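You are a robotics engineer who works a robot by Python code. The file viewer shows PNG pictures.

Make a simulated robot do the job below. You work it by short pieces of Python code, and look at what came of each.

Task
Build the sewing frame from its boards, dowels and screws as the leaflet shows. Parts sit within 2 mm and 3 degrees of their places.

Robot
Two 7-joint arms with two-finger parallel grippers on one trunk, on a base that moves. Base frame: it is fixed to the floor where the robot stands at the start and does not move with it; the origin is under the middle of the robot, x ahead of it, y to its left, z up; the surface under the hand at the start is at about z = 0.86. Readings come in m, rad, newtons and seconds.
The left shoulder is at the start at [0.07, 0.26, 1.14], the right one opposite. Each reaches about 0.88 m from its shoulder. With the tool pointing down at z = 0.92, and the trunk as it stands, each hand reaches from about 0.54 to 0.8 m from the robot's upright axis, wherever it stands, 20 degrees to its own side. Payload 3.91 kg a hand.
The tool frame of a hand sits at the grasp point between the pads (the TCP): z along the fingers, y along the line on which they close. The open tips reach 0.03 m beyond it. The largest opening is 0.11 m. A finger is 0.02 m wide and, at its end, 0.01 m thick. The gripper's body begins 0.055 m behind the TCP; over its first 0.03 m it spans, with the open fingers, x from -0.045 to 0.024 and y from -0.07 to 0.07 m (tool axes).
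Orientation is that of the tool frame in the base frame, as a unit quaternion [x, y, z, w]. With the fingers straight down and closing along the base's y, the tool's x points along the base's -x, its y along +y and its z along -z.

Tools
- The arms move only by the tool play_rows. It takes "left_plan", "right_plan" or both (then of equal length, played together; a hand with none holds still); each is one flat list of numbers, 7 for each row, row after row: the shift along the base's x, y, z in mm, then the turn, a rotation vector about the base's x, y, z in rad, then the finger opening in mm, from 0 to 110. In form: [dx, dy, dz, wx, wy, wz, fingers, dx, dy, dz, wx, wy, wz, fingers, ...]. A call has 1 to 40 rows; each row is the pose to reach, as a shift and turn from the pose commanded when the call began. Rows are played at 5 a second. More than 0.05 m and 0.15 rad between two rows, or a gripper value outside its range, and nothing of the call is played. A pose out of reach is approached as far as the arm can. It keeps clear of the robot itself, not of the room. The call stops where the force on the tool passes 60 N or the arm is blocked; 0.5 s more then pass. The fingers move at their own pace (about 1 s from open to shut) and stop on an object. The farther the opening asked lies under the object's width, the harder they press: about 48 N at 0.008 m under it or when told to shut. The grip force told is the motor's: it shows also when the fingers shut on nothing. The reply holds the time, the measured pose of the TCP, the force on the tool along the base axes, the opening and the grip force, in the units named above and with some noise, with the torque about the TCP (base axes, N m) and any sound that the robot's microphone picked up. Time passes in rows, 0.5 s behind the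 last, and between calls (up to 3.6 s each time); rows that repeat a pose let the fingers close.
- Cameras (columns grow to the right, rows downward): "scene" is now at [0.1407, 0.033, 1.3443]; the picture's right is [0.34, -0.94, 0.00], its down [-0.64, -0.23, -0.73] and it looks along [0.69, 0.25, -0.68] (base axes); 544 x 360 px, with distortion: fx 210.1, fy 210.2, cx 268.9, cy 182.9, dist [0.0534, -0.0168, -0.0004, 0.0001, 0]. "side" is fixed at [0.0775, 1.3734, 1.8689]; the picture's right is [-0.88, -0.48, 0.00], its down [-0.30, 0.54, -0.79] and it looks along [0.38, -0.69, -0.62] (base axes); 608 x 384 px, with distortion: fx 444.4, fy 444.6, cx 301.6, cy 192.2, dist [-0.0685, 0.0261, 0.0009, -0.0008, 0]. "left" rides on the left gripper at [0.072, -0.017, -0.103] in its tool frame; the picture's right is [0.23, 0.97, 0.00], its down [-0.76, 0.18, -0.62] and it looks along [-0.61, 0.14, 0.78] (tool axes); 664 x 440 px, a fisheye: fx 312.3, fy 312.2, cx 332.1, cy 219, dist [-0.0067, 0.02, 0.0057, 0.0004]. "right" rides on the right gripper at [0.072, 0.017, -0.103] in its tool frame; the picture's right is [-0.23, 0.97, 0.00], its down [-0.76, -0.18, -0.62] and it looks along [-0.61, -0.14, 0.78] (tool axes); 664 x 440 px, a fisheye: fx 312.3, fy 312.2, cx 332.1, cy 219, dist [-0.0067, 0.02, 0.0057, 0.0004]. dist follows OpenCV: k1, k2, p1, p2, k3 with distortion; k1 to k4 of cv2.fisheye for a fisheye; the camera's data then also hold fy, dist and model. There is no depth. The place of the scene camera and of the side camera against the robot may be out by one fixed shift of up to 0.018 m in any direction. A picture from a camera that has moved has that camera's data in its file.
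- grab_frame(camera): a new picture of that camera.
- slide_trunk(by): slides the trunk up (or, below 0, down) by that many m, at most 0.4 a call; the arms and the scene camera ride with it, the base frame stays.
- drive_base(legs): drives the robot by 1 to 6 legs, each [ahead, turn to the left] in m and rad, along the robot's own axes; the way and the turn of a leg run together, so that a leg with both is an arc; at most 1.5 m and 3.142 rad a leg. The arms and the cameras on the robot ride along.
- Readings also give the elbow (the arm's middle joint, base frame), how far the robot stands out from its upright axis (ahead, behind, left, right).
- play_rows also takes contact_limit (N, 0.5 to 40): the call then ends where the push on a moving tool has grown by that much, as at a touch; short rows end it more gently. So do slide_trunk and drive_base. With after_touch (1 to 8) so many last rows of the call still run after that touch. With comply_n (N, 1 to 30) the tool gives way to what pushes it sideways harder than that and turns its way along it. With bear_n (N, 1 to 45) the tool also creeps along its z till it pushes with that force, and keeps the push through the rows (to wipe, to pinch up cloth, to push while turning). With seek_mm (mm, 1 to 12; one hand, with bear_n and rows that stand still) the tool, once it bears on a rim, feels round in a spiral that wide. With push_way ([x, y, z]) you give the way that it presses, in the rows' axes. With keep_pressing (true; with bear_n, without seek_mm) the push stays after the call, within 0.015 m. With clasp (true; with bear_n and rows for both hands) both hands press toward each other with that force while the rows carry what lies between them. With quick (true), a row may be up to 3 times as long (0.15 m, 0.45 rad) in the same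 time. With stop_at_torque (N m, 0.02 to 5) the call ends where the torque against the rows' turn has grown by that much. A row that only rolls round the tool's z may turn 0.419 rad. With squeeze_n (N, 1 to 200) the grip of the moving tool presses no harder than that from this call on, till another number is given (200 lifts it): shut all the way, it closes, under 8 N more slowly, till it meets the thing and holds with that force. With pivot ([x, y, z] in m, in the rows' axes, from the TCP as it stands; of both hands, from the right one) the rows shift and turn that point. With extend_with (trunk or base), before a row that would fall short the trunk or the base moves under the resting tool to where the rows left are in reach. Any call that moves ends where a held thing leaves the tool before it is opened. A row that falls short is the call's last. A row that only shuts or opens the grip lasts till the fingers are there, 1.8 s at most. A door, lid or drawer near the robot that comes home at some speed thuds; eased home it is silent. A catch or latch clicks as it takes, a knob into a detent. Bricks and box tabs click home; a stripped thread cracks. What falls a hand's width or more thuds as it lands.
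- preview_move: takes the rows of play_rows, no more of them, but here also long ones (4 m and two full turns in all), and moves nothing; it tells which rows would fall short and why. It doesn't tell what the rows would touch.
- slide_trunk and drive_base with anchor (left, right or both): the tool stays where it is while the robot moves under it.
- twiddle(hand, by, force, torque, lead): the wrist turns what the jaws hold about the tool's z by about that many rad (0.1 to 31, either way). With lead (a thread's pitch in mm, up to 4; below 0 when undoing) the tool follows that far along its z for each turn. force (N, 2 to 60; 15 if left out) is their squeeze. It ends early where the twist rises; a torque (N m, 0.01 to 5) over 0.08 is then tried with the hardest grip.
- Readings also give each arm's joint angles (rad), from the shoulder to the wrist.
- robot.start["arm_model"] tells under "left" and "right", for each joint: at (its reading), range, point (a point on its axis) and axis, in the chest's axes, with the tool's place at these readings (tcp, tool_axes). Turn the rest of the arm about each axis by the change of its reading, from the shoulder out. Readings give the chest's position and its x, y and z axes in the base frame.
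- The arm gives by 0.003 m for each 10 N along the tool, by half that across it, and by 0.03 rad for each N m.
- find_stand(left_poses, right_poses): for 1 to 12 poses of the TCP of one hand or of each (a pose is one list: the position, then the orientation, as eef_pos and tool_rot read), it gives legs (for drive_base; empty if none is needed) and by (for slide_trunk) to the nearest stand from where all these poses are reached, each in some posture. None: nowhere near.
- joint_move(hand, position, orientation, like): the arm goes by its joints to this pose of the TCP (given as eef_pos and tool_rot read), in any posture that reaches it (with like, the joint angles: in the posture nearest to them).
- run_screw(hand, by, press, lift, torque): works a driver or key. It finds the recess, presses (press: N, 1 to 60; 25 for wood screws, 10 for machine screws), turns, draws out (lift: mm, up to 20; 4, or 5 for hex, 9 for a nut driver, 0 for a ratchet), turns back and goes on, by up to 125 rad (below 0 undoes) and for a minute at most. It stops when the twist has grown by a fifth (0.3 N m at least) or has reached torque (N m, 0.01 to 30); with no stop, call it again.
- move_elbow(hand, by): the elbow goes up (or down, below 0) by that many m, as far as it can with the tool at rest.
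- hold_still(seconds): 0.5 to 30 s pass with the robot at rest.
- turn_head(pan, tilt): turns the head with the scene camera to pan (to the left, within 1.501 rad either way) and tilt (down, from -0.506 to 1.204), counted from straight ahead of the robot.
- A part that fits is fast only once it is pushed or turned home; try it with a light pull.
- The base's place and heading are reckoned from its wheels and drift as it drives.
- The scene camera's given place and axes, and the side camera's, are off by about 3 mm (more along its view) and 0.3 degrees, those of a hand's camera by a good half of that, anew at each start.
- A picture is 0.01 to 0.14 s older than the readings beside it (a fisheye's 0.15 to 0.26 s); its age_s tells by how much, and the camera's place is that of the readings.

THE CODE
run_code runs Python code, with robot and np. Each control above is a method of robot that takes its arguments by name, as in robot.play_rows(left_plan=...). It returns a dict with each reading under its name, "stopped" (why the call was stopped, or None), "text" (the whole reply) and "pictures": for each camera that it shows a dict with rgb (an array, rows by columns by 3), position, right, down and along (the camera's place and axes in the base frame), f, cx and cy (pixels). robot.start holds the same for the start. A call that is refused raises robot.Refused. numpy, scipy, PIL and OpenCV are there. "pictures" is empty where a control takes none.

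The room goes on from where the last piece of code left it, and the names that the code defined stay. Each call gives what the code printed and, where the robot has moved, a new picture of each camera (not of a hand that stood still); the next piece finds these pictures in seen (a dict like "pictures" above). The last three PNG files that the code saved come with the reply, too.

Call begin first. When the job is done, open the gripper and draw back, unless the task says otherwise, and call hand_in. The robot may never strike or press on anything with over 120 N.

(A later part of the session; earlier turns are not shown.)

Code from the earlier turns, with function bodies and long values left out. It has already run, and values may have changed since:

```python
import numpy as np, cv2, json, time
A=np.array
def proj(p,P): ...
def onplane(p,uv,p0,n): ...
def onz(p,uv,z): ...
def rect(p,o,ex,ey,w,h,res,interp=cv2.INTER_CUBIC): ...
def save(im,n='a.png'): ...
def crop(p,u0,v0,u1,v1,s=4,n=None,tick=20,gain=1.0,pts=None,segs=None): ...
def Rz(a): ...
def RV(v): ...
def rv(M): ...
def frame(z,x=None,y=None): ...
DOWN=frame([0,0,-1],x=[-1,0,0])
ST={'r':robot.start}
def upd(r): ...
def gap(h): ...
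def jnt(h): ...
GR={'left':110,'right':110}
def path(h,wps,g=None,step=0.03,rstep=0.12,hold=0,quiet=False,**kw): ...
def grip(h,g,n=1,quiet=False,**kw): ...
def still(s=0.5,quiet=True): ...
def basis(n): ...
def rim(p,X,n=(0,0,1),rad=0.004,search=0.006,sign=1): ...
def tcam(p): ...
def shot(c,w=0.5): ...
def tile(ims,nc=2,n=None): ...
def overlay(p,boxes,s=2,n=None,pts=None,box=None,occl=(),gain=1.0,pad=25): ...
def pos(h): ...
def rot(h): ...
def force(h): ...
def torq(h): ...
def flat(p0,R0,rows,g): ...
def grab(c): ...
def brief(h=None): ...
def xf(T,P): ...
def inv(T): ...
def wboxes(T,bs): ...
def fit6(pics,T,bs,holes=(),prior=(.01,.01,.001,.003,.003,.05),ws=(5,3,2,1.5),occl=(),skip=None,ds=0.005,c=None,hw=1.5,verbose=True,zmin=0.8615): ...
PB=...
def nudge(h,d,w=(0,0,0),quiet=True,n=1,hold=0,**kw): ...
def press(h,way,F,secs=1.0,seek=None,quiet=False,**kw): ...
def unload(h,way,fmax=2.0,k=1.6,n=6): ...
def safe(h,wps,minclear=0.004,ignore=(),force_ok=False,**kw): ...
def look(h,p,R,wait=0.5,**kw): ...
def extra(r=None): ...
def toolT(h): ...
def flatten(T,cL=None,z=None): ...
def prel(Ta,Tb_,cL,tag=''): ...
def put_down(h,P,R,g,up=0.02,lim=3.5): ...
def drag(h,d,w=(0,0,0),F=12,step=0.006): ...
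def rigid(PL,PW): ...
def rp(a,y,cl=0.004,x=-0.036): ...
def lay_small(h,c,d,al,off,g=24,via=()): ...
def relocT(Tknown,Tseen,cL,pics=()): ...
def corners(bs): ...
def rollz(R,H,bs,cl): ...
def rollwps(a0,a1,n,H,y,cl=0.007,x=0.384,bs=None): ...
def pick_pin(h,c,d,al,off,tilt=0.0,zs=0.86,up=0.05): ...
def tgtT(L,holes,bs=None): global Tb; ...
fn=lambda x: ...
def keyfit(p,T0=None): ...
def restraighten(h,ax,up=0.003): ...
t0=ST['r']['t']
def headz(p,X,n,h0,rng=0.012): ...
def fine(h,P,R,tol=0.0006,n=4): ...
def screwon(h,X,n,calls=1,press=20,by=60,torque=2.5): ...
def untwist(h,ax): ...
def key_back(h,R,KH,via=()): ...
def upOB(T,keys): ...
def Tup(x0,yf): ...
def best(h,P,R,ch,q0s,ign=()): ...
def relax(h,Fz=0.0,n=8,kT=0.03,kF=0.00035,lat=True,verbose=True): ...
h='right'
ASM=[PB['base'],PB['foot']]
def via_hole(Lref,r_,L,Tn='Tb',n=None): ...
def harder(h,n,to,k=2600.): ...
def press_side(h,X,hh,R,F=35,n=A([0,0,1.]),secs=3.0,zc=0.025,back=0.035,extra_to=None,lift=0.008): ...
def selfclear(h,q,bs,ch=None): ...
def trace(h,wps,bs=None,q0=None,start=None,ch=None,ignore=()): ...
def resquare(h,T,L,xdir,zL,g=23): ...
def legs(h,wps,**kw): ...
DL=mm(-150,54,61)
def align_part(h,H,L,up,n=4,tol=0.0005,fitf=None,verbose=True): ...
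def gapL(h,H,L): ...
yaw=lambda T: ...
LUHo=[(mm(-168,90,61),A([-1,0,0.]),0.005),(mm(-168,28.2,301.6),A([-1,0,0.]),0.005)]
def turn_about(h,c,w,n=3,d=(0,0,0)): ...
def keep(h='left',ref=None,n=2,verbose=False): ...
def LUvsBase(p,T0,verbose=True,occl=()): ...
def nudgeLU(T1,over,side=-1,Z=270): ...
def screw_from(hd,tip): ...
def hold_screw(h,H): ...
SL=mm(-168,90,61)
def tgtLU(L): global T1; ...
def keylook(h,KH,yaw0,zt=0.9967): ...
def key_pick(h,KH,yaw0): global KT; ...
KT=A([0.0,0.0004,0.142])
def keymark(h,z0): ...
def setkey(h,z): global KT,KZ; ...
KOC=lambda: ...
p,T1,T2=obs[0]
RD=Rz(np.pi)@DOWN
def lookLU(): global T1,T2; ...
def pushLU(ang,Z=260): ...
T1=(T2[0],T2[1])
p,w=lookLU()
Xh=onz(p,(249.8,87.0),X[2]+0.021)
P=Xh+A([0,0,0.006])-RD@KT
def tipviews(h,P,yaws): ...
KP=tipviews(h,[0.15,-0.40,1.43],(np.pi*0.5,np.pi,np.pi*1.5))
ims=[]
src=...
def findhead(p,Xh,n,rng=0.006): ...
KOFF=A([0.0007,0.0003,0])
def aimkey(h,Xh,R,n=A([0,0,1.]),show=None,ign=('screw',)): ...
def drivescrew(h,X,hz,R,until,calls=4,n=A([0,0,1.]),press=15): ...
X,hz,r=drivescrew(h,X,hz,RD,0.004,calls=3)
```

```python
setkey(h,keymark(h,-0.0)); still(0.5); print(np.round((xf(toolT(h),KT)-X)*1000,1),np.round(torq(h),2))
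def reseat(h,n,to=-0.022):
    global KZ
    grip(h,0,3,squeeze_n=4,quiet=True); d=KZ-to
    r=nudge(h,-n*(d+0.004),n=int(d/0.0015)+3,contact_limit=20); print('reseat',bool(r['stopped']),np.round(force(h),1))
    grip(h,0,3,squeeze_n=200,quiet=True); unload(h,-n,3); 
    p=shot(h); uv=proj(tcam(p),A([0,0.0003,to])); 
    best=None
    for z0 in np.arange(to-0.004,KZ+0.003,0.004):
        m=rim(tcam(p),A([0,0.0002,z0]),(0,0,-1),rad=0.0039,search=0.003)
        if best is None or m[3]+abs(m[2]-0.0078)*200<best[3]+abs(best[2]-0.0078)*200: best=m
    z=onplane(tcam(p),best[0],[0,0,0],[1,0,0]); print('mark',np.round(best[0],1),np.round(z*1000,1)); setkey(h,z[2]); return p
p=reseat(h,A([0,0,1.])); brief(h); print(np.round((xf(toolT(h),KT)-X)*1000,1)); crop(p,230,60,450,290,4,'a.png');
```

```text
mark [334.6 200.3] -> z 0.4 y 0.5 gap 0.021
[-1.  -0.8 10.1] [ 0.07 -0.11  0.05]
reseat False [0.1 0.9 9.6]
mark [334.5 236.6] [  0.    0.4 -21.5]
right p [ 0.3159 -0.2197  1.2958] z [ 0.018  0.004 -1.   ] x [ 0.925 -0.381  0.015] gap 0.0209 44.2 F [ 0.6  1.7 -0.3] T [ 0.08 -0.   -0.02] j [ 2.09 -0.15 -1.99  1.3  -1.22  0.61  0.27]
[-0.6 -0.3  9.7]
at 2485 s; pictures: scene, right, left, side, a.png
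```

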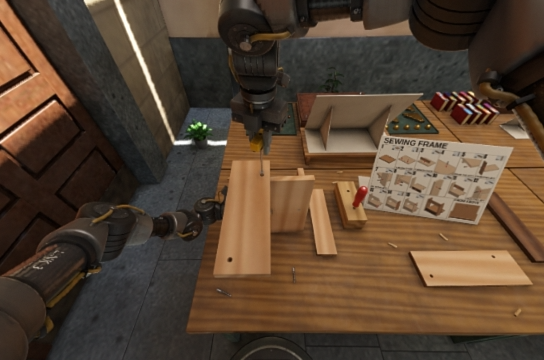

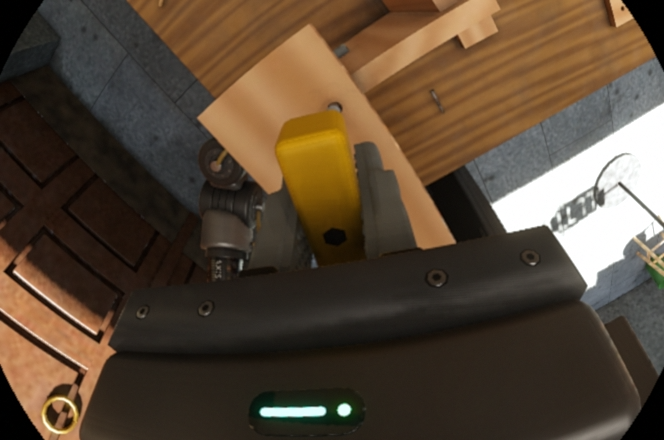

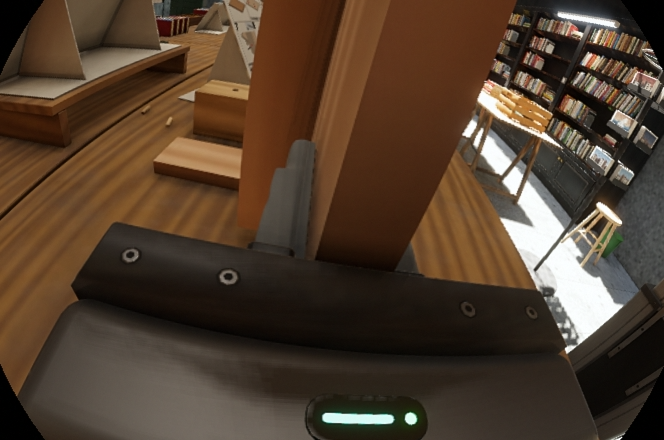

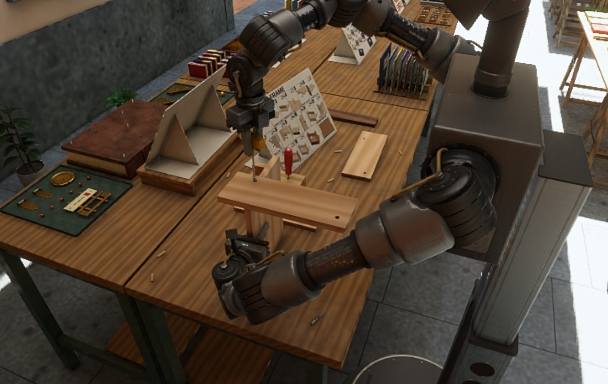

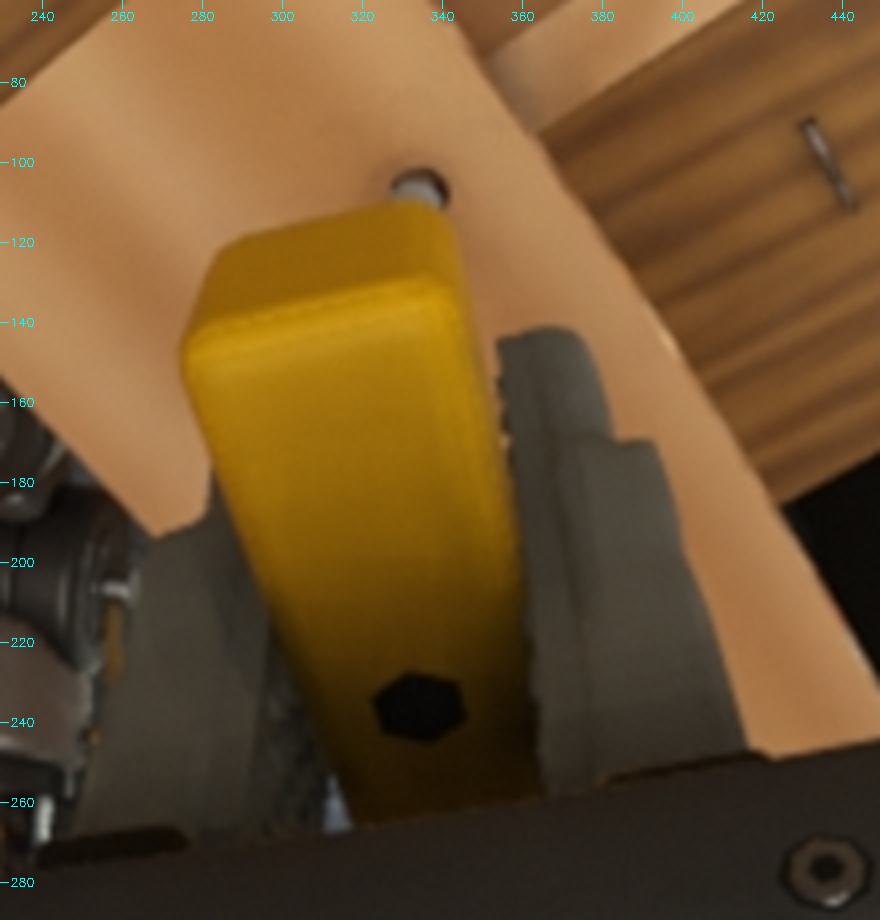

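```python
def relLU(p):
    global T1,T2
    oc=KOC()
    T1=fit6([p],T1,[PB['LU']],LUHo,c=xf(T1,DL),prior=(.004,.004,.002,.01,.01,.04),ws=(8,5,3,2,1.5),verbose=False,occl=oc)
    T2=fit6([p],flatten(T2,DL),ASM,c=xf(T2,DL),prior=(.004,.004,.002,.005,.005,.03),ws=(5,3,2,1.5),occl=wboxes(T1,[PB['LU']])+oc,verbose=False); d,w=prel(T2,T1,DL,'LU vs base'); print('yaw LU %.2f base %.2f left %.2f'%(yaw(T1),yaw(T2),np.rad2deg(rot('left')[0,2]))); return w
w=relLU(p); save(overlay(p,wboxes(T1,[PB['LU']])+wboxes(T2,ASM),2),'b.png')
def handturn(h,n,ang,step=0.15,F=10,tmax=1.7,verbose=True):
    still(0.5); f=force(h)@n; nudge(h,-n*np.clip((F-f)*0.0003,-0.003,0.004),n=2); R0=rot(h); tot=0; out=[]
    while tot<ang and jnt(h)[6]<2.85:
        still(0.5); f=force(h)@n; ax=rot(h)[:,2]
        nudge(h,-n*(step*0.000477+np.clip((F-f)*0.0002,-0.001,0.001)),ax*step,n=max(1,int(step/0.08))); tot+=step; still(0.5); t=-torq(h)@ax; out.append(t)
        if verbose: print('%.2f:%.2f/%.0fN/%.1f'%(tot,t,force(h)@n,gap(h)*1000),end=' ')
        if t>tmax or gap(h)>0.0235: break
    print(); return tot,out
tot,out=handturn(h,A([0,0,1.]),1.5,tmax=1.45); p=shot(h); w=relLU(p); brief('left')
```

```text
LU vs base off [ 0.19 -0.37  0.29] turn deg [ 0.53 -0.46 -2.04]
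yaw LU 0.29 base 2.32 left 2.39
0.15:0.71/8N/20.9 0.30:0.66/10N/20.9 0.45:0.56/9N/20.9 0.60:0.56/9N/20.9 0.75:0.53/11N/20.9 0.90:0.63/11N/20.9 1.05:0.67/8N/20.9 1.20:0.68/11N/20.9 1.35:0.63/10N/20.9 1.50:0.70/10N/20.9 1.65:0.65/8N/20.9 
LU vs base off [-0.8   0.23  1.92] turn deg [ 0.72  0.55 -1.11]
yaw LU -0.45 base 0.66 left 1.00
left p [ 0.3127 -0.2168  1.008 ] z [ 0.018 -1.    -0.007] x [ 0.023 -0.006  1.   ] gap 0.0179 47.7 F [-5.9  0.1  0. ] T [ 0.6  -0.21 -0.63] j [ 0.96  0.34 -2.07  0.94  0.75  0.84 -1.72]
at 2507 s; pictures: scene, right, left, side, b.png
```

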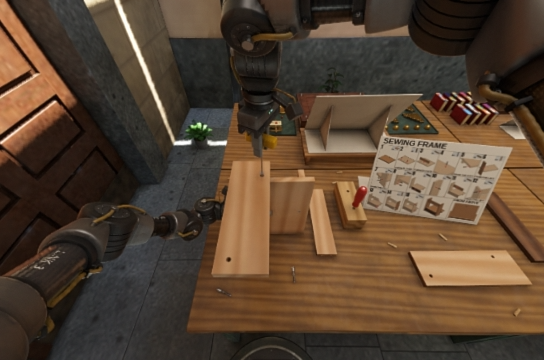

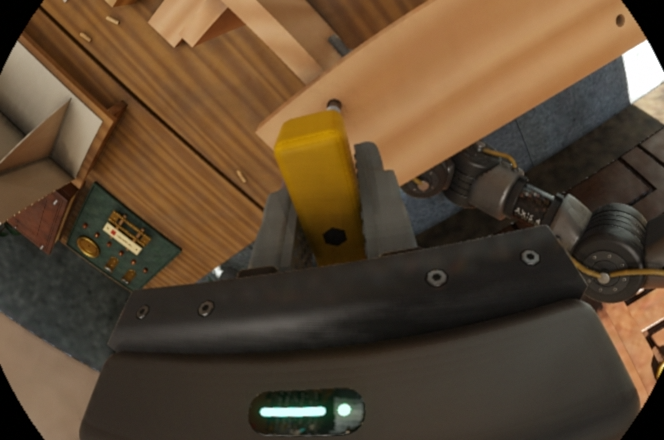

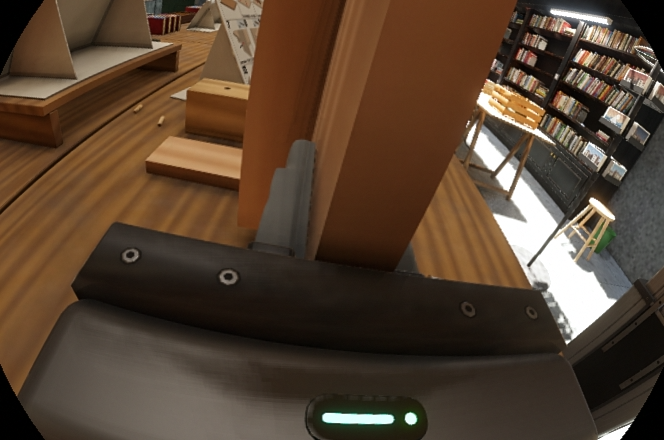

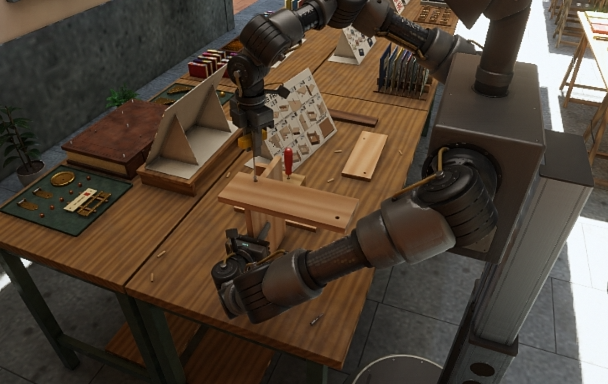

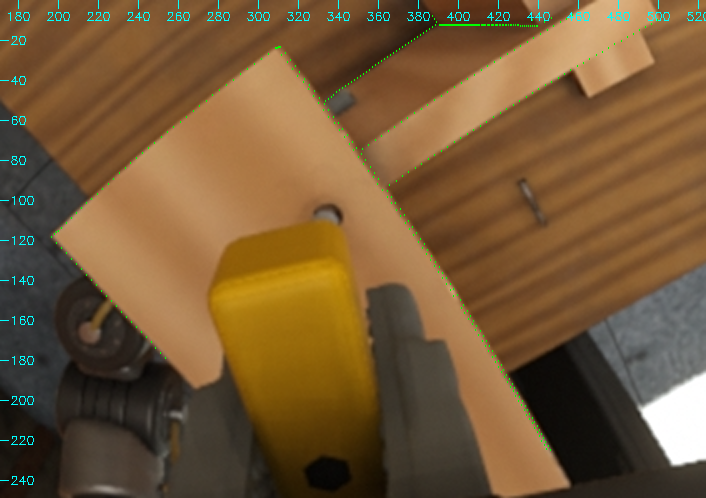

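```python
src='''
def tipw(h): return xf(toolT(h),KT+KOFF)
def backstroke(h,n,back):
    ax=rot(h)[:,2]; untwist(h,ax); unload(h,-n,2.0); still(0.5)
    f=force(h); f=f-n*(f@n)
    if np.linalg.norm(f)>1.2: nudge(h,np.clip(f*0.0004,-0.002,0.002)); still(0.5)
    t0=tipw(h); R0=rot(h); nudge(h,n*0.008,n=3)
    R1=RV(-ax*back)@R0; Rn=frame(-n,x=R1[:,0]); k=int(np.ceil(back/0.3)); rows=[]; p0=pos(h); Rs=rot(h)
    for i in range(1,k+1):
        Ri=RV(-ax*back*i/k)@R0; rows.append((t0+n*0.008-Ri@(KT+KOFF),Ri))
    upd(robot.play_rows(**{h+'_plan':flat(p0,Rs,rows,GR[h])}))
    fine(h,t0+n*0.0055-Rn@(KT+KOFF),Rn,n=3); return t0
def reenter(h,n,t0):
    nudge(h,-n*0.0075,n=5); still(0.5); d=(tipw(h)-t0)@n; print('  reenter: %.1f'%(d*1000),np.round(force(h),1),end='')
    if d>0.0018:
        press(h,-n,8,secs=0.6,seek=3,quiet=True); still(0.5); d=(tipw(h)-t0)@n; print(' seek -> %.1f'%(d*1000),np.round((tipw(h)-t0)*1000,1),ST['r']['stopped'],end='')
    print(); return d
'''
exec(src); open('lib28.py','w').write(src)
n_=A([0,0,1.]); hz-=1.65*0.000477; t_=ST['r']['t']
t0=backstroke(h,n_,4*np.pi/3); print(jnt(h)); d=reenter(h,n_,t0); extra(); print(ST['r']['t']-t_); p=shot(h); crop(p,280,70,400,170,7,'a.png');
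```

```text
untwisted [ 0.03 -0.17  0.1 ]
Traceback (most recent call last):
  File "code196", line 21, in <module>
    t0=backstroke(h,n_,4*np.pi/3); print(jnt(h)); d=reenter(h,n_,t0); extra(); print(ST['r']['t']-t_); p=shot(h); crop(p,280,70,400,170,7,'a.png');
Refused: row 1 steps farther than a row can; nothing moved
at 2515 s; pictures: scene, right, left, side
```

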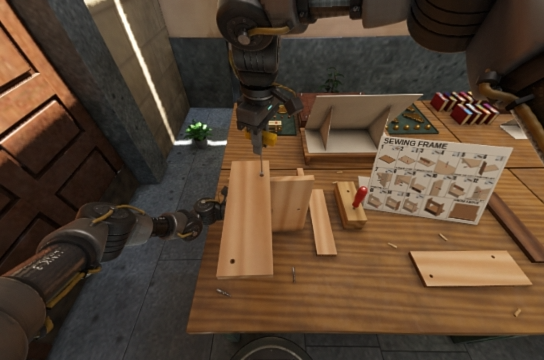

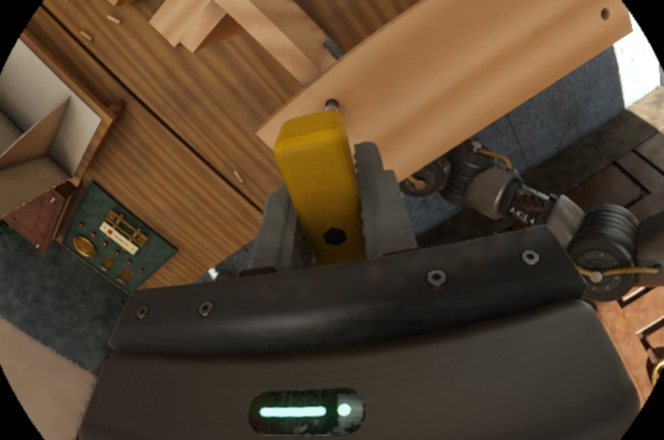

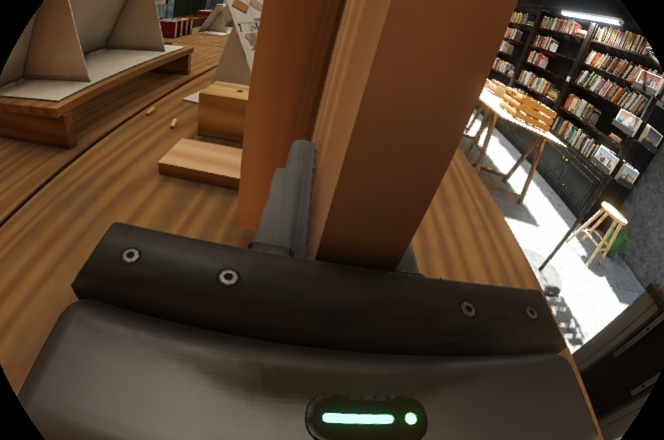

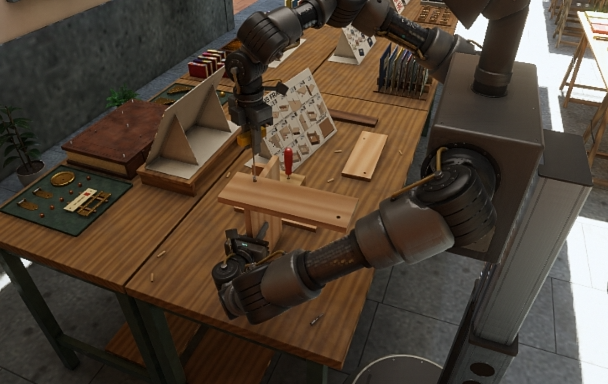

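```python
src='''
def turnback(h,n,back,t0):
    R0=rot(h); ax=R0[:,2]; Rn=frame(-n,x=(RV(-ax*back)@R0)[:,0]); k=int(np.ceil(back/0.14)); wps=[]
    for i in range(1,k+1):
        Ri=RV(-ax*back*i/k)@R0; wps.append((t0+n*0.008-Ri@(KT+KOFF),Ri))
    path(h,wps,rstep=0.145,quiet=True)
    fine(h,t0+n*0.0055-Rn@(KT+KOFF),Rn,n=3)
def backstroke(h,n,back):
    ax=rot(h)[:,2]; untwist(h,ax); unload(h,-n,2.0); still(0.5)
    f=force(h); f=f-n*(f@n)
    if np.linalg.norm(f)>1.2: nudge(h,np.clip(f*0.0004,-0.002,0.002)); still(0.5)
    t0=tipw(h); nudge(h,n*0.008,n=3); turnback(h,n,back,t0); return t0
'''
exec(src); open('lib29.py','w').write(src)
t_=ST['r']['t']; t0=tipw(h)-n_*0.008; turnback(h,n_,4*np.pi/3,t0); print(jnt(h),np.round((t0-X)*1000,1)); p0=shot(h); d=reenter(h,n_,t0); extra(); print(ST['r']['t']-t_); p=shot(h); tile([crop(q,300,80,370,140,8,tick=10) for q in (p0,p)],2,'a.png');
```

```text
[ 2.224 -0.201 -2.246  1.361 -0.871  0.784 -2.117] [-1.7 -0.6  6.7]
  reenter: 4.4 [-0.6 -1.  13.2] seek -> -7.2 [-3.1  4.9 -7.2] None
27.0
at 2542 s; pictures: scene, right, left, side, a.png
```

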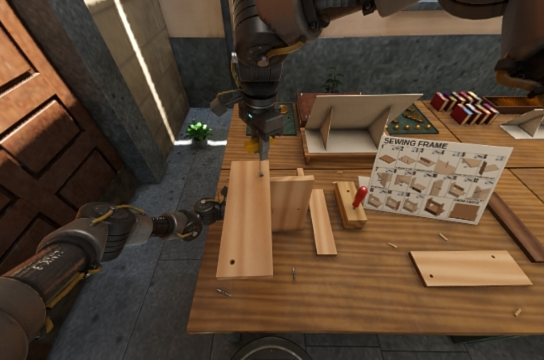

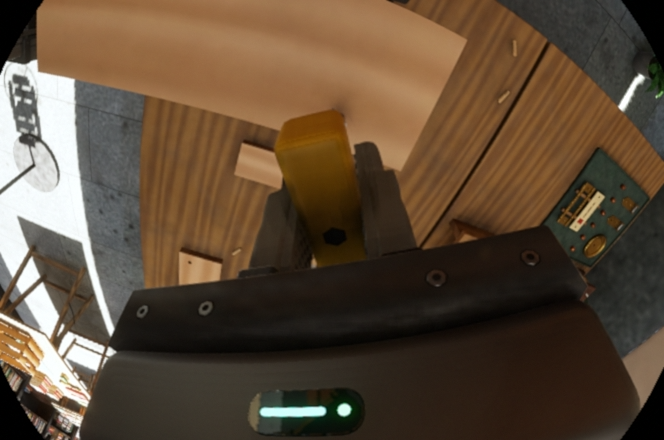

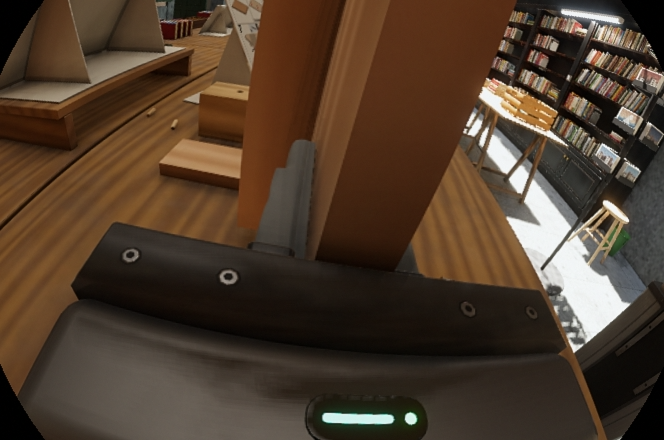

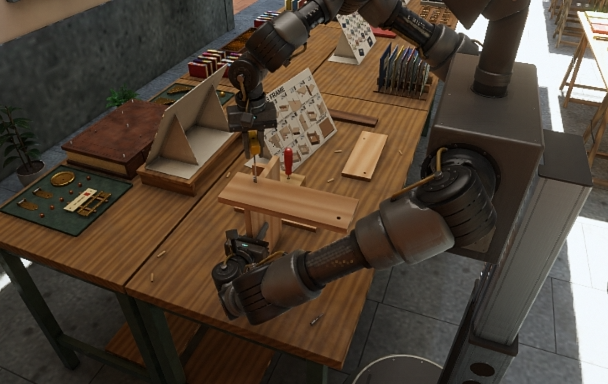

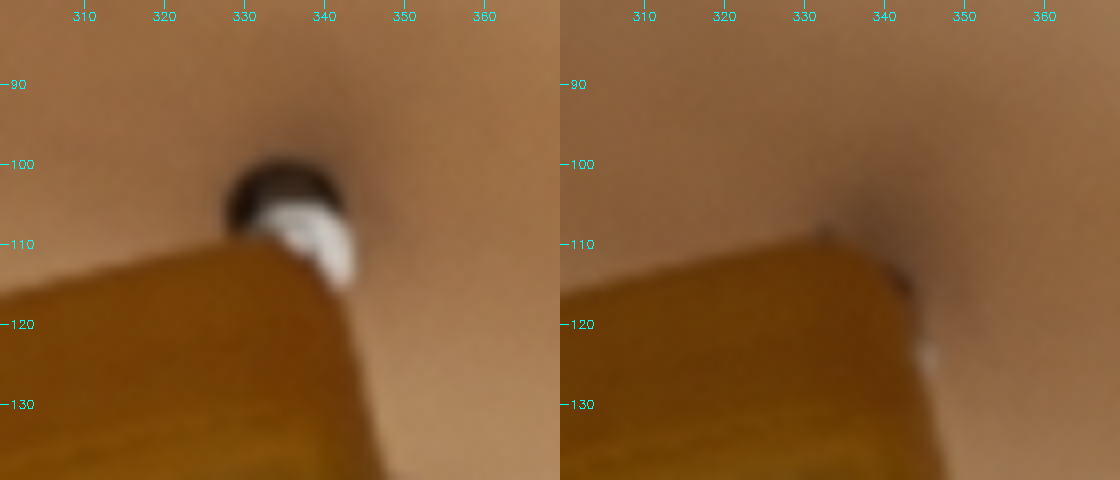

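```python
unload(h,-n_); nudge(h,[0,0,0.02],n=4); legs(h,[(pos(h)+A([0,0,0.004]),Rz(1.25*np.pi)@DOWN)],ignore=('screw',))
hz=0.0116; X,hz,r=drivescrew(h,X,hz,RD,0.003,calls=3); brief('left'); setkey(h,keymark(h,KZ))
```

```text
head [-4.2  2.2  0. ] score 1.56
turned 5.0 head now 9.2 tip [ 2.7 -1.  12.3] None [-0.2  0.1 -1. ]
  head [ 0.  -1.8  0. ] score 2.47
turned 2.4 head now 8.1 tip [ 1.1 -0.5  6. ] the bit has found no recess [-0.1 -0.3  3.2]
  head [0.4 0.6 0. ] score 1.63
turned 2.2 head now 7.0 tip [ 0.6 -0.4  8.1] the bit has found no recess [-0.1 -0.1  3. ]
left p [ 0.3167 -0.2148  1.0065] z [ 0.055 -0.999 -0.001] x [-0.012 -0.002  1.   ] gap 0.0178 48.2 F [0.7 2.6 1.2] T [ 1.34 -0.39  0.03] j [ 0.96  0.34 -2.07  0.96  0.76  0.81 -1.75]
mark [334.3 229.7] -> z -17.7 y 0.3 gap 0.0207
at 2743 s; pictures: scene, right, left, side, c.png
```

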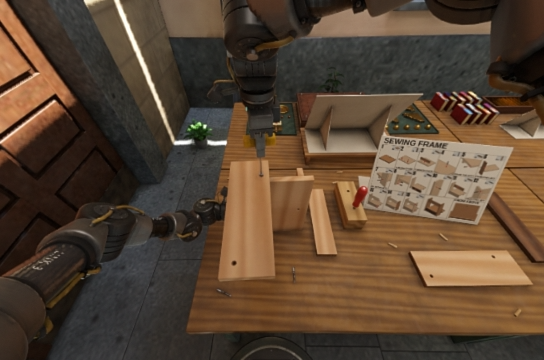

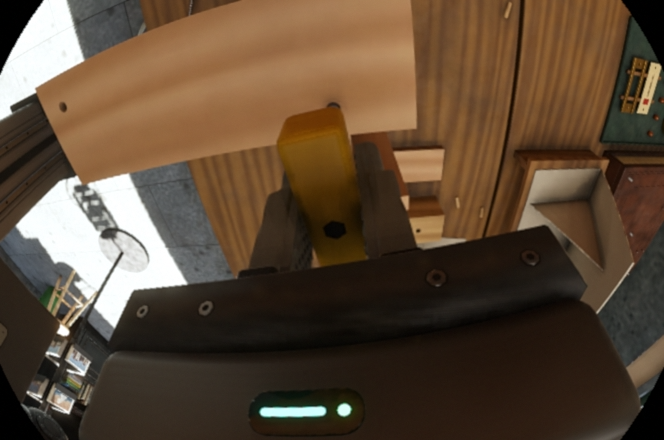

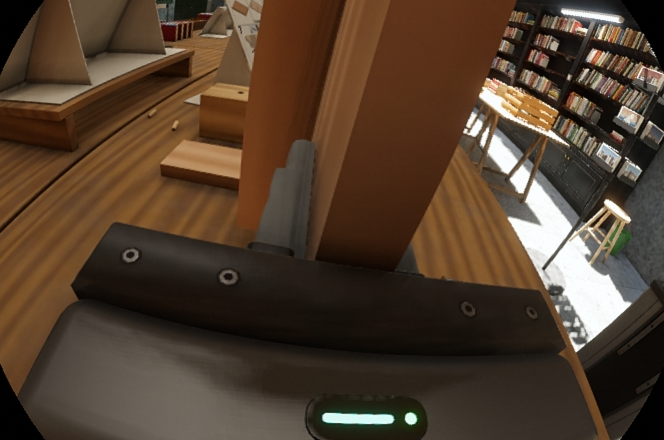

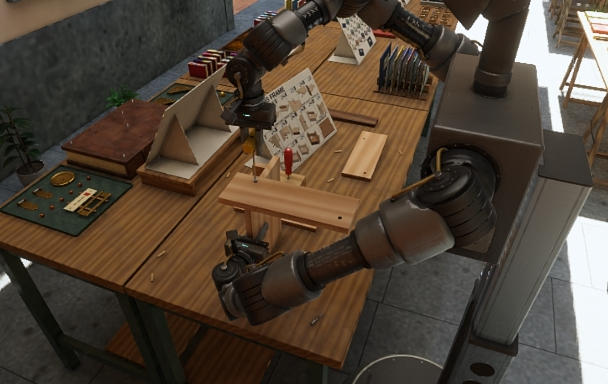

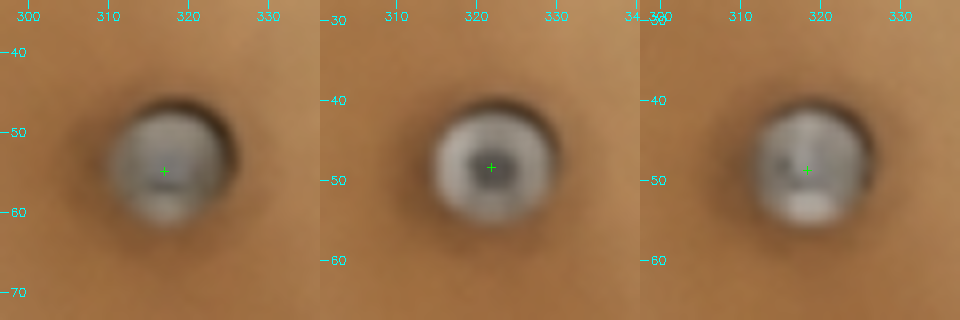

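```python
src='''
def stroke(h,n,ang,F=12,tmax=1.45,seg=0.7,jmax=2.75):
    """turn with the key engaged; gives the angle turned and the twists"""
    still(0.5); f=force(h)@n; nudge(h,-n*np.clip((F-f)*0.0003,-0.003,0.004),n=2); tot=0; out=[]; tw=0.5
    while tot<ang-1e-3 and jnt(h)[6]<jmax:
        st=min(seg if tw<0.95 else 0.08,ang-tot,max(0.1,jmax+0.1-jnt(h)[6])); still(0.5); f=force(h); fl=f-n*(f@n); ax=rot(h)[:,2]; R0=rot(h)
        d=-n*(st*0.000477+np.clip((F-f@n)*0.0002,-0.001,0.001))+np.clip(fl*0.00025,-0.001,0.001)+(R0@KOFF-RV(ax*st)@R0@KOFF)
        kw={'stop_at_torque':max(0.3,tmax-tw+0.2)} if st>0.2 and tot>0 else {}
        r=nudge(h,d,ax*st,n=max(1,int(np.ceil(st/0.07))),**kw); tot+=rv(rot(h)@R0.T)@ax if r['stopped'] else st
        still(0.5); tw=-torq(h)@ax; still(0.5); tw=(tw-torq(h)@ax)/2; out.append((round(tot,2),round(tw,2)))
        if tw>tmax or gap(h)>0.0235: break
    print('  stroke',out); return tot,tw
def onestroke(h,X,hz,R,n,ang,tmax=1.45,tries=3,press=20):
    for k in range(tries):
        Xh,im=aimkey(h,X+n*hz,R,n); X=Xh-n*hz
        r=upd(robot.run_screw(hand=h,by=1.5,press=press,lift=5,torque=0.2)); t=float(r.get('turned',0)); d=(tipw(h)-X)@n
        print('  find: turned %.2f'%t,r['stopped'],'tip %.1f head %.1f'%(d*1000,hz*1000),np.round(force(h),1),'j7 %.2f'%jnt(h)[6])
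        if r['stopped'] and 'recess' not in r['stopped']: break
        hz-=t*0.000477
        if force(h)@n>3: unload(h,-n)
    else: raise Exception('no socket')
    tot,tw=stroke(h,n,ang,tmax=tmax); hz-=tot*0.000477; return X,hz,tw
def keyout(h,n,up=0.012):
    untwist(h,rot(h)[:,2]); unload(h,-n,2.0); nudge(h,n*up,n=4)
def yawto(h,R,n,back=True):
    """turn the tool backwards about its axis to R"""
    R0=rot(h); ax=R0[:,2]; a=(-np.arctan2(np.cross(R0[:,0],R[:,0])@ax,R0[:,0]@R[:,0]))%(2*np.pi)
    if a>5.9: a-=2*np.pi
    k=max(1,int(np.ceil(abs(a)/1.2))); path(h,[(pos(h),RV(-ax*a*i/k)@R0) for i in range(1,k+1)],rstep=0.14,quiet=True)
'''
exec(src); open('lib30.py','w').write(src)
unload(h,-n_); nudge(h,[0,0,0.015],n=3); keep(verbose=True); p=shot(h); w=relLU(p)
RS=Rz(1.62*np.pi)@DOWN; print(jnt(h)); legs(h,[(pos(h),RS)],ignore=('screw',))
X,hz,tw=onestroke(h,X,hz,RS,n_,5.5); print(hz); keyout(h,n_); p=shot(h); w=relLU(p)
```

```text
left p [ 0.318  -0.2152  1.0071] z [ 0.049 -0.999  0.   ] x [0. 0. 1.] gap 0.0177 47.6 F [3.2 0.9 0. ] T [-1.37 -1.15  0.77] j [ 0.96  0.34 -2.06  0.95  0.76  0.82 -1.74]
LU vs base off [-0.92 -0.62  0.85] turn deg [ 0.43 -0.21  0.22]
yaw LU 2.29 base 2.07 left 2.68
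[ 2.215 -0.19  -2.173  1.34  -0.983  0.764 -1.703]
  head [ 3.  -1.8  0. ] score 1.78
  find: turned 0.00 the bit has found no recess tip 10.7 head 7.0 [-0.1 -0.3  2.1] j7 -0.44
  head [-0.6  1.2  0. ] score 1.60
  find: turned 0.07 the twist has grown tip 4.8 head 7.0 [ 1.4  0.4 -1.2] j7 -1.68
  stroke [(0.7, np.float64(0.76)), (1.4, np.float64(0.75)), (2.1, np.float64(0.73)), (2.8, np.float64(0.45)), (3.5, np.float64(0.84)), (4.2, np.float64(0.59)), (np.float64(4.67), np.float64(0.55))]
0.004766974999999998
untwisted [0.11 0.04 0.13]
LU vs base off [-0.73  0.79  0.96] turn deg [ 0.62 -0.33 -0.66]
yaw LU 1.57 base 2.23 left 2.27
at 2885 s; pictures: scene, right, left, side
```

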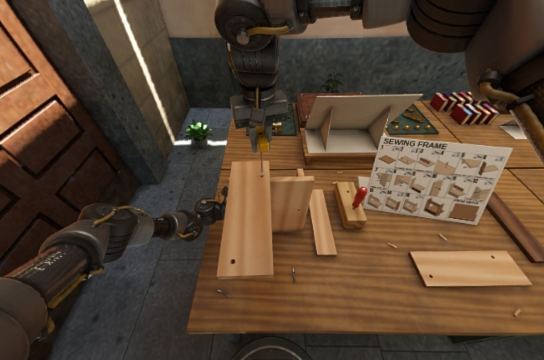

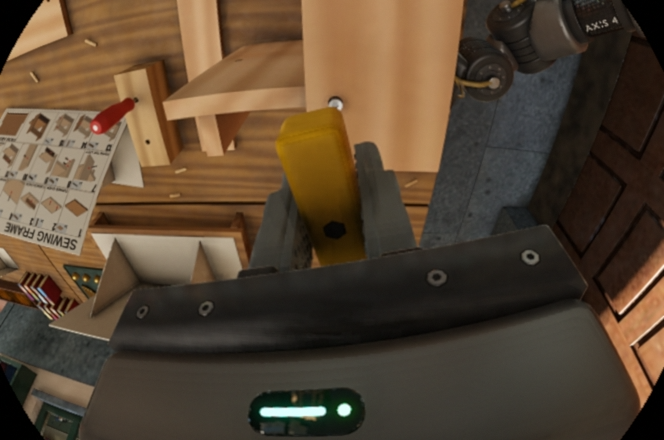

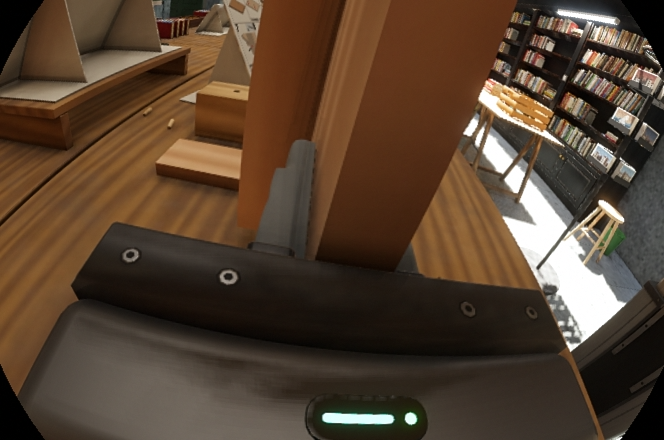

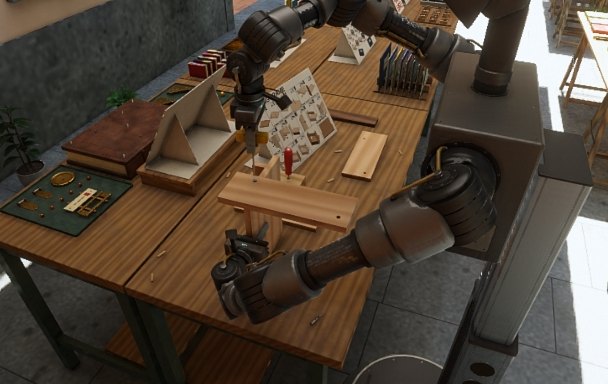

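```python
yawto(h,RS,n_); X,hz,tw=onestroke(h,X,hz,RS,n_,5.5); print(hz); keyout(h,n_); p=shot(h); w=relLU(p)
yawto(h,Rz(np.pi-0.3)@DOWN,n_); keep()
p=look(h,A([0.29,-0.275,1.315]),Rz(np.pi-0.3)@DOWN,ignore=('screw',)); w=relLU(p); Xs=xf(T1,SL); hz2=headz(p,Xs,n_,0.004,0.008); print(hz2)
uv=proj(p,Xs+n_*hz2[0]); crop(p,uv[0]-20,uv[1]-20,uv[0]+20,uv[1]+20,14,'a.png',tick=10,pts=[uv,proj(p,Xs)]);
```

```text
head [1. 0. 0.] score 1.74
  find: turned 0.05 the twist has grown tip 1.6 head 4.8 [-0.1 -2.   1.1] j7 -1.41
  stroke [(0.7, np.float64(0.83)), (1.4, np.float64(0.73)), (2.1, np.float64(0.86)), (2.8, np.float64(0.93)), (3.5, np.float64(0.87)), (4.2, np.float64(0.79)), (np.float64(4.37), np.float64(0.76))]
0.002680576999999998
untwisted [-0.09  0.23  0.12]
LU vs base off [-0.34  0.9   0.8 ] turn deg [ 0.46 -0.16 -0.41]
yaw LU 2.23 base 2.64 left 2.45
LU vs base off [0.14 0.3  0.49] turn deg [ 0.38 -0.45 -0.37]
yaw LU 2.26 base 2.62 left 2.39
(np.float64(0.005099999999999985), np.float32(43.185028))
at 2968 s; pictures: scene, right, left, side, a.png
```

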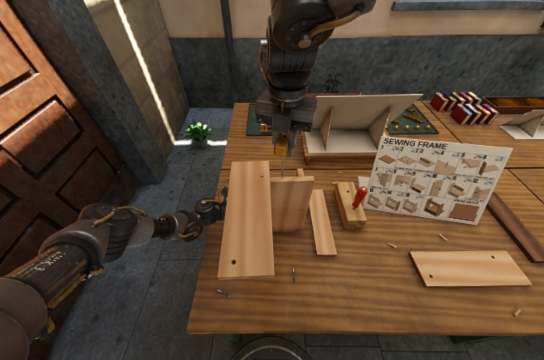

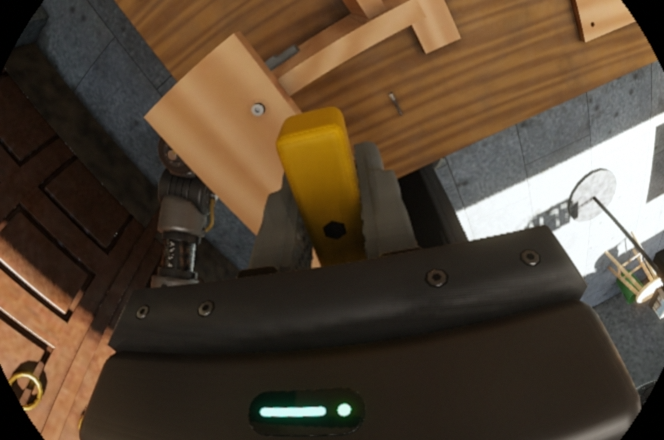

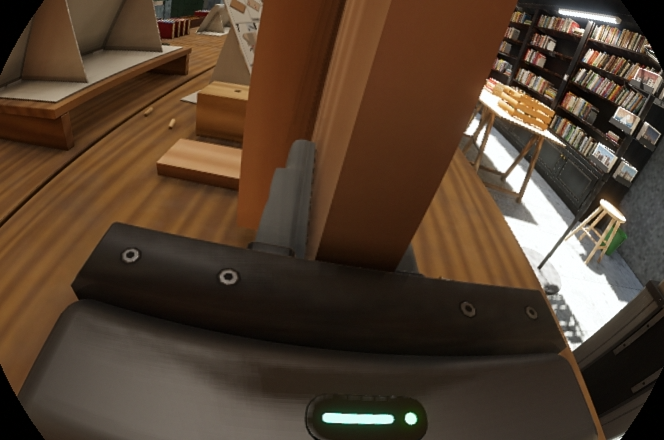

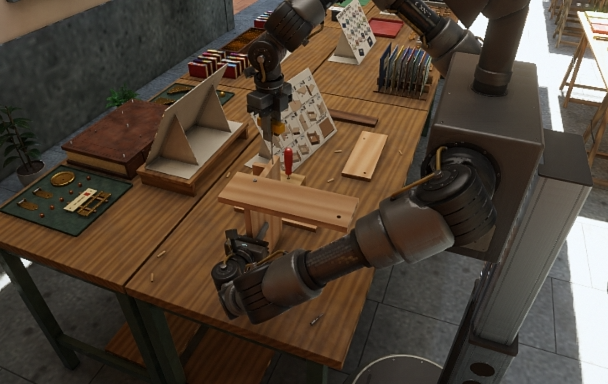

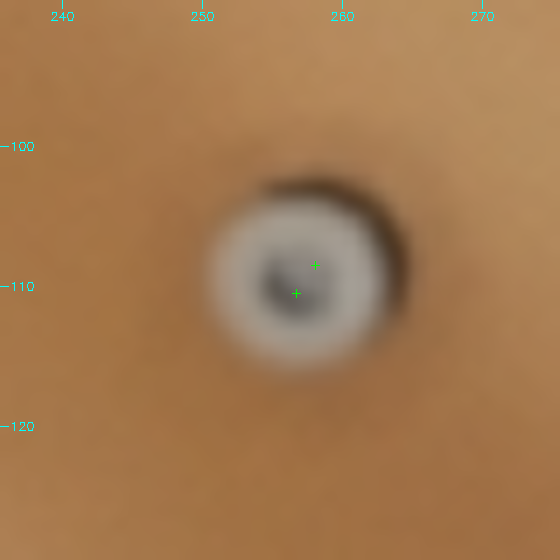

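```python
hz=0.0035; X=Xs
legs(h,[(pos(h)+A([0,0,0.004]),Rz(1.3*np.pi)@DOWN),(pos(h)+A([0,0,0.004]),RS)],ignore=('screw',))
for k in range(2):
    X,hz,tw=onestroke(h,X,hz,RS,n_,5.5,tmax=1.7); print(hz)
    if tw>1.7: break
    keyout(h,n_); p=shot(h); w=relLU(p); yawto(h,RS,n_)
brief()
```

```text
head [ 0.4 -0.8  0. ] score 1.67
  find: turned 1.47 None tip 1.0 head 3.5 [-0.4 -0.6 -1.1] j7 1.89
Traceback (most recent call last):
  File "code201", line 4, in <module>
    X,hz,tw=onestroke(h,X,hz,RS,n_,5.5,tmax=1.7); print(hz)
            ~~~~~~~~~^^^^^^^^^^^^^^^^^^^^^^^^^^^
Exception: right hand would fall short: row 1 (row 1: joint 5, 7 at its end (1 is at the shoulder); short by 0.018 m and 1.03 rad; another posture of the arm reaches the last pose; with extend_with the robot looks for a place from which the rows are in reach)
at 3047 s; pictures: scene, right, left, side
```

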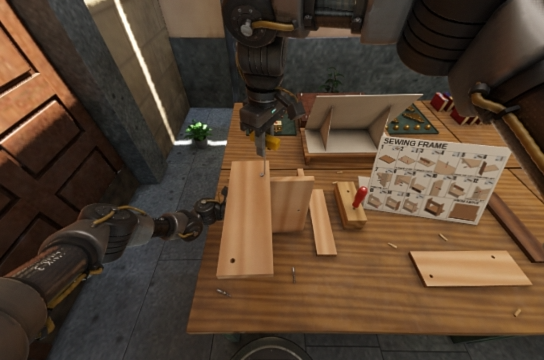

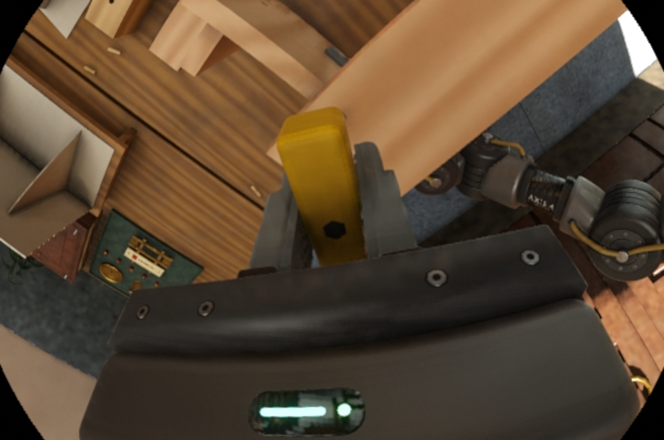

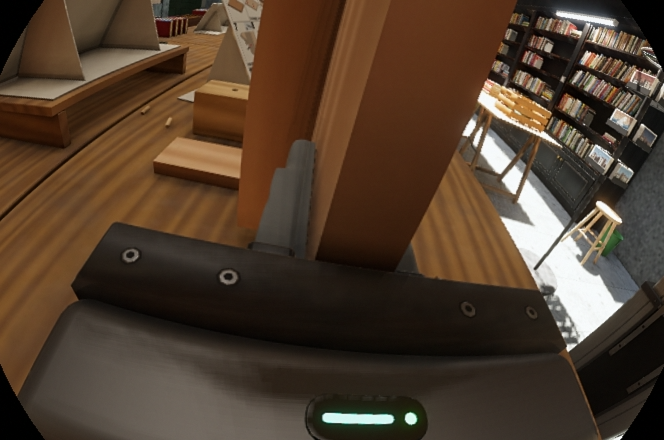

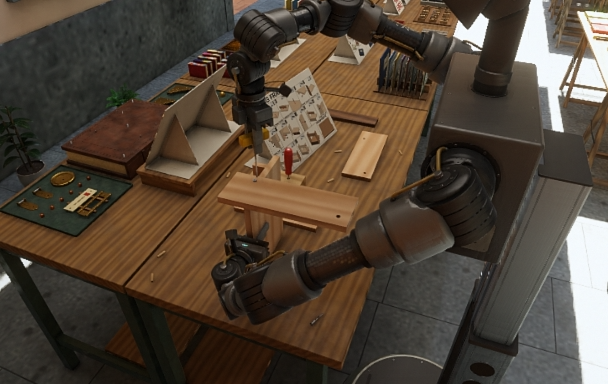

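```python
src='''
def onestroke(h,X,hz,R,n,ang,tmax=1.45,tries=4,press=20,cb=None):
    for k in range(tries):
        if np.linalg.norm(rv(rot(h)@R.T))>0.3:
            nudge(h,n*max(0.002,hz+0.012-(tipw(h)-X)@n),n=3); yawto(h,R,n)
        Xh,im=aimkey(h,X+n*hz,R,n); X=Xh-n*hz
        r=upd(robot.run_screw(hand=h,by=1.2,press=press,lift=5,torque=0.2)); t=float(r.get('turned',0)); d=(tipw(h)-X)@n
        print('  find: turned %.2f'%t,r['stopped'],'tip %.1f head %.1f'%(d*1000,hz*1000),np.round(force(h),1),'j7 %.2f'%jnt(h)[6])
        if r['stopped'] and 'recess' not in r['stopped']: break
        if force(h)@n>3: unload(h,-n)
    else: raise Exception('no socket')
    if cb: cb()
    tot,tw=stroke(h,n,ang,tmax=tmax); hz-=tot*0.000477; return X,hz,tw
'''
exec(src); open('lib31.py','w').write(src)
def cbLU():
    global T1
    p=shot(h); T1=fit6([p],T1,[PB['LU']],LUHo,c=xf(T1,SL),prior=(.004,.004,.002,.01,.01,.04),ws=(6,4,2,1.5),occl=KOC()); print('   hole in tool',np.round(xf(inv((p['tp'],p['tR'])),xf(T1,SL))*1000,1),'KT',np.round(KT*1000,1))
hz=0.003
for k in range(2):
    X,hz,tw=onestroke(h,X,hz,RS,n_,5.5,tmax=1.7,cb=cbLU); print(hz); cbLU()
    if tw>1.7: break
    keyout(h,n_); p=shot(h); w=relLU(p)
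brief()
```

```text
head [1.2 0.8 0. ] score 1.61
  find: turned 0.07 the twist has grown tip -0.4 head 3.0 [ 2.5 -0.4  1. ] j7 -1.32
fit n [155] med 0.13 in 0.97 d [0.1 1.2 0.4] [ 0.05  0.36 -0.29]
   hole in tool [ -0.5  -0.4 112.1] KT [  0.    0.3 112.6]
  stroke [(0.7, np.float64(0.92)), (1.4, np.float64(0.81)), (2.1, np.float64(0.92)), (2.8, np.float64(0.67)), (3.5, np.float64(0.66)), (4.2, np.float64(0.93)), (np.float64(4.31), np.float64(0.89))]
0.000943176
fit n [47] med 0.13 in 1.00 d [-1.9 -1.3  0.5] [ 0.01  0.35 -2.43]
   hole in tool [  2.3   0.1 110.6] KT [  0.    0.3 112.6]
untwisted [-0.14 -0.07  0.11]
LU vs base off [-0.24  0.74  0.63] turn deg [ 0.6   0.19 -0.42]
yaw LU 2.02 base 2.45 left 2.39
  head [-0.4  0.   0. ] score 1.80
  find: turned 0.05 the twist has grown tip -2.1 head 0.9 [ 0.5 -0.9  4.9] j7 -1.34
fit n [154] med 0.16 in 0.95 d [-0.7  1.4  0.6] [ 0.03  0.01 -0.3 ]
   hole in tool [ -0.4  -0.4 110.2] KT [  0.    0.3 112.5]
  stroke [(0.7, np.float64(0.98)), (0.78, np.float64(0.91)), (1.48, np.float64(0.99)), (1.56, np.float64(0.99)), (1.64, np.float64(1.03)), (1.72, np.float64(0.96)), (1.8, np.float64(0.79)), (2.5, np.float64(1.01)), (2.58, np.float64(1.06)), (2.66, np.float64(1.01)), (2.74, np.float64(1.07)), (2.82, np.float64(1.01)), (2.9, np.float64(1.04)), (2.98, np.float64(0.98)), (3.06, np.float64(1.0)), (3.14, np.float64(1.05)), (3.22, np.float64(1.28)), (3.3, np.float64(1.39)), (3.38, np.float64(1.6)), (3.46, np.float64(1.27)), (3.54, np.float64(1.91))]
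-0.0007454040000000005
fit n [90] med 0.08 in 0.99 d [ 0.1 -0.5  0.4] [-0.07  0.49 -3.61]
   hole in tool [  0.8   0.3 109.1] KT [  0.    0.3 112.5]
left p [ 0.3133 -0.2169  1.0089] z [-0.023 -1.    -0.008] x [ 0.026 -0.009  1.   ] gap 0.018 47.7 F [-2.9  0.2  0. ] T [-0.12 -0.07 -1.56] j [ 0.96  0.32 -2.05  0.9   0.74  0.91 -1.7 ]
right p [ 0.3161 -0.2244  1.2868] z [ 0.008  0.041 -0.999] x [-0.568 -0.822 -0.038] gap 0.0218 47.6 F [ 0.3 -1.2 11.7] T [ 0.   -0.04  1.92] j [ 2.05 -0.12 -1.96  1.31 -1.22  0.57  2.05]
at 3211 s; pictures: scene, right, left, side
```

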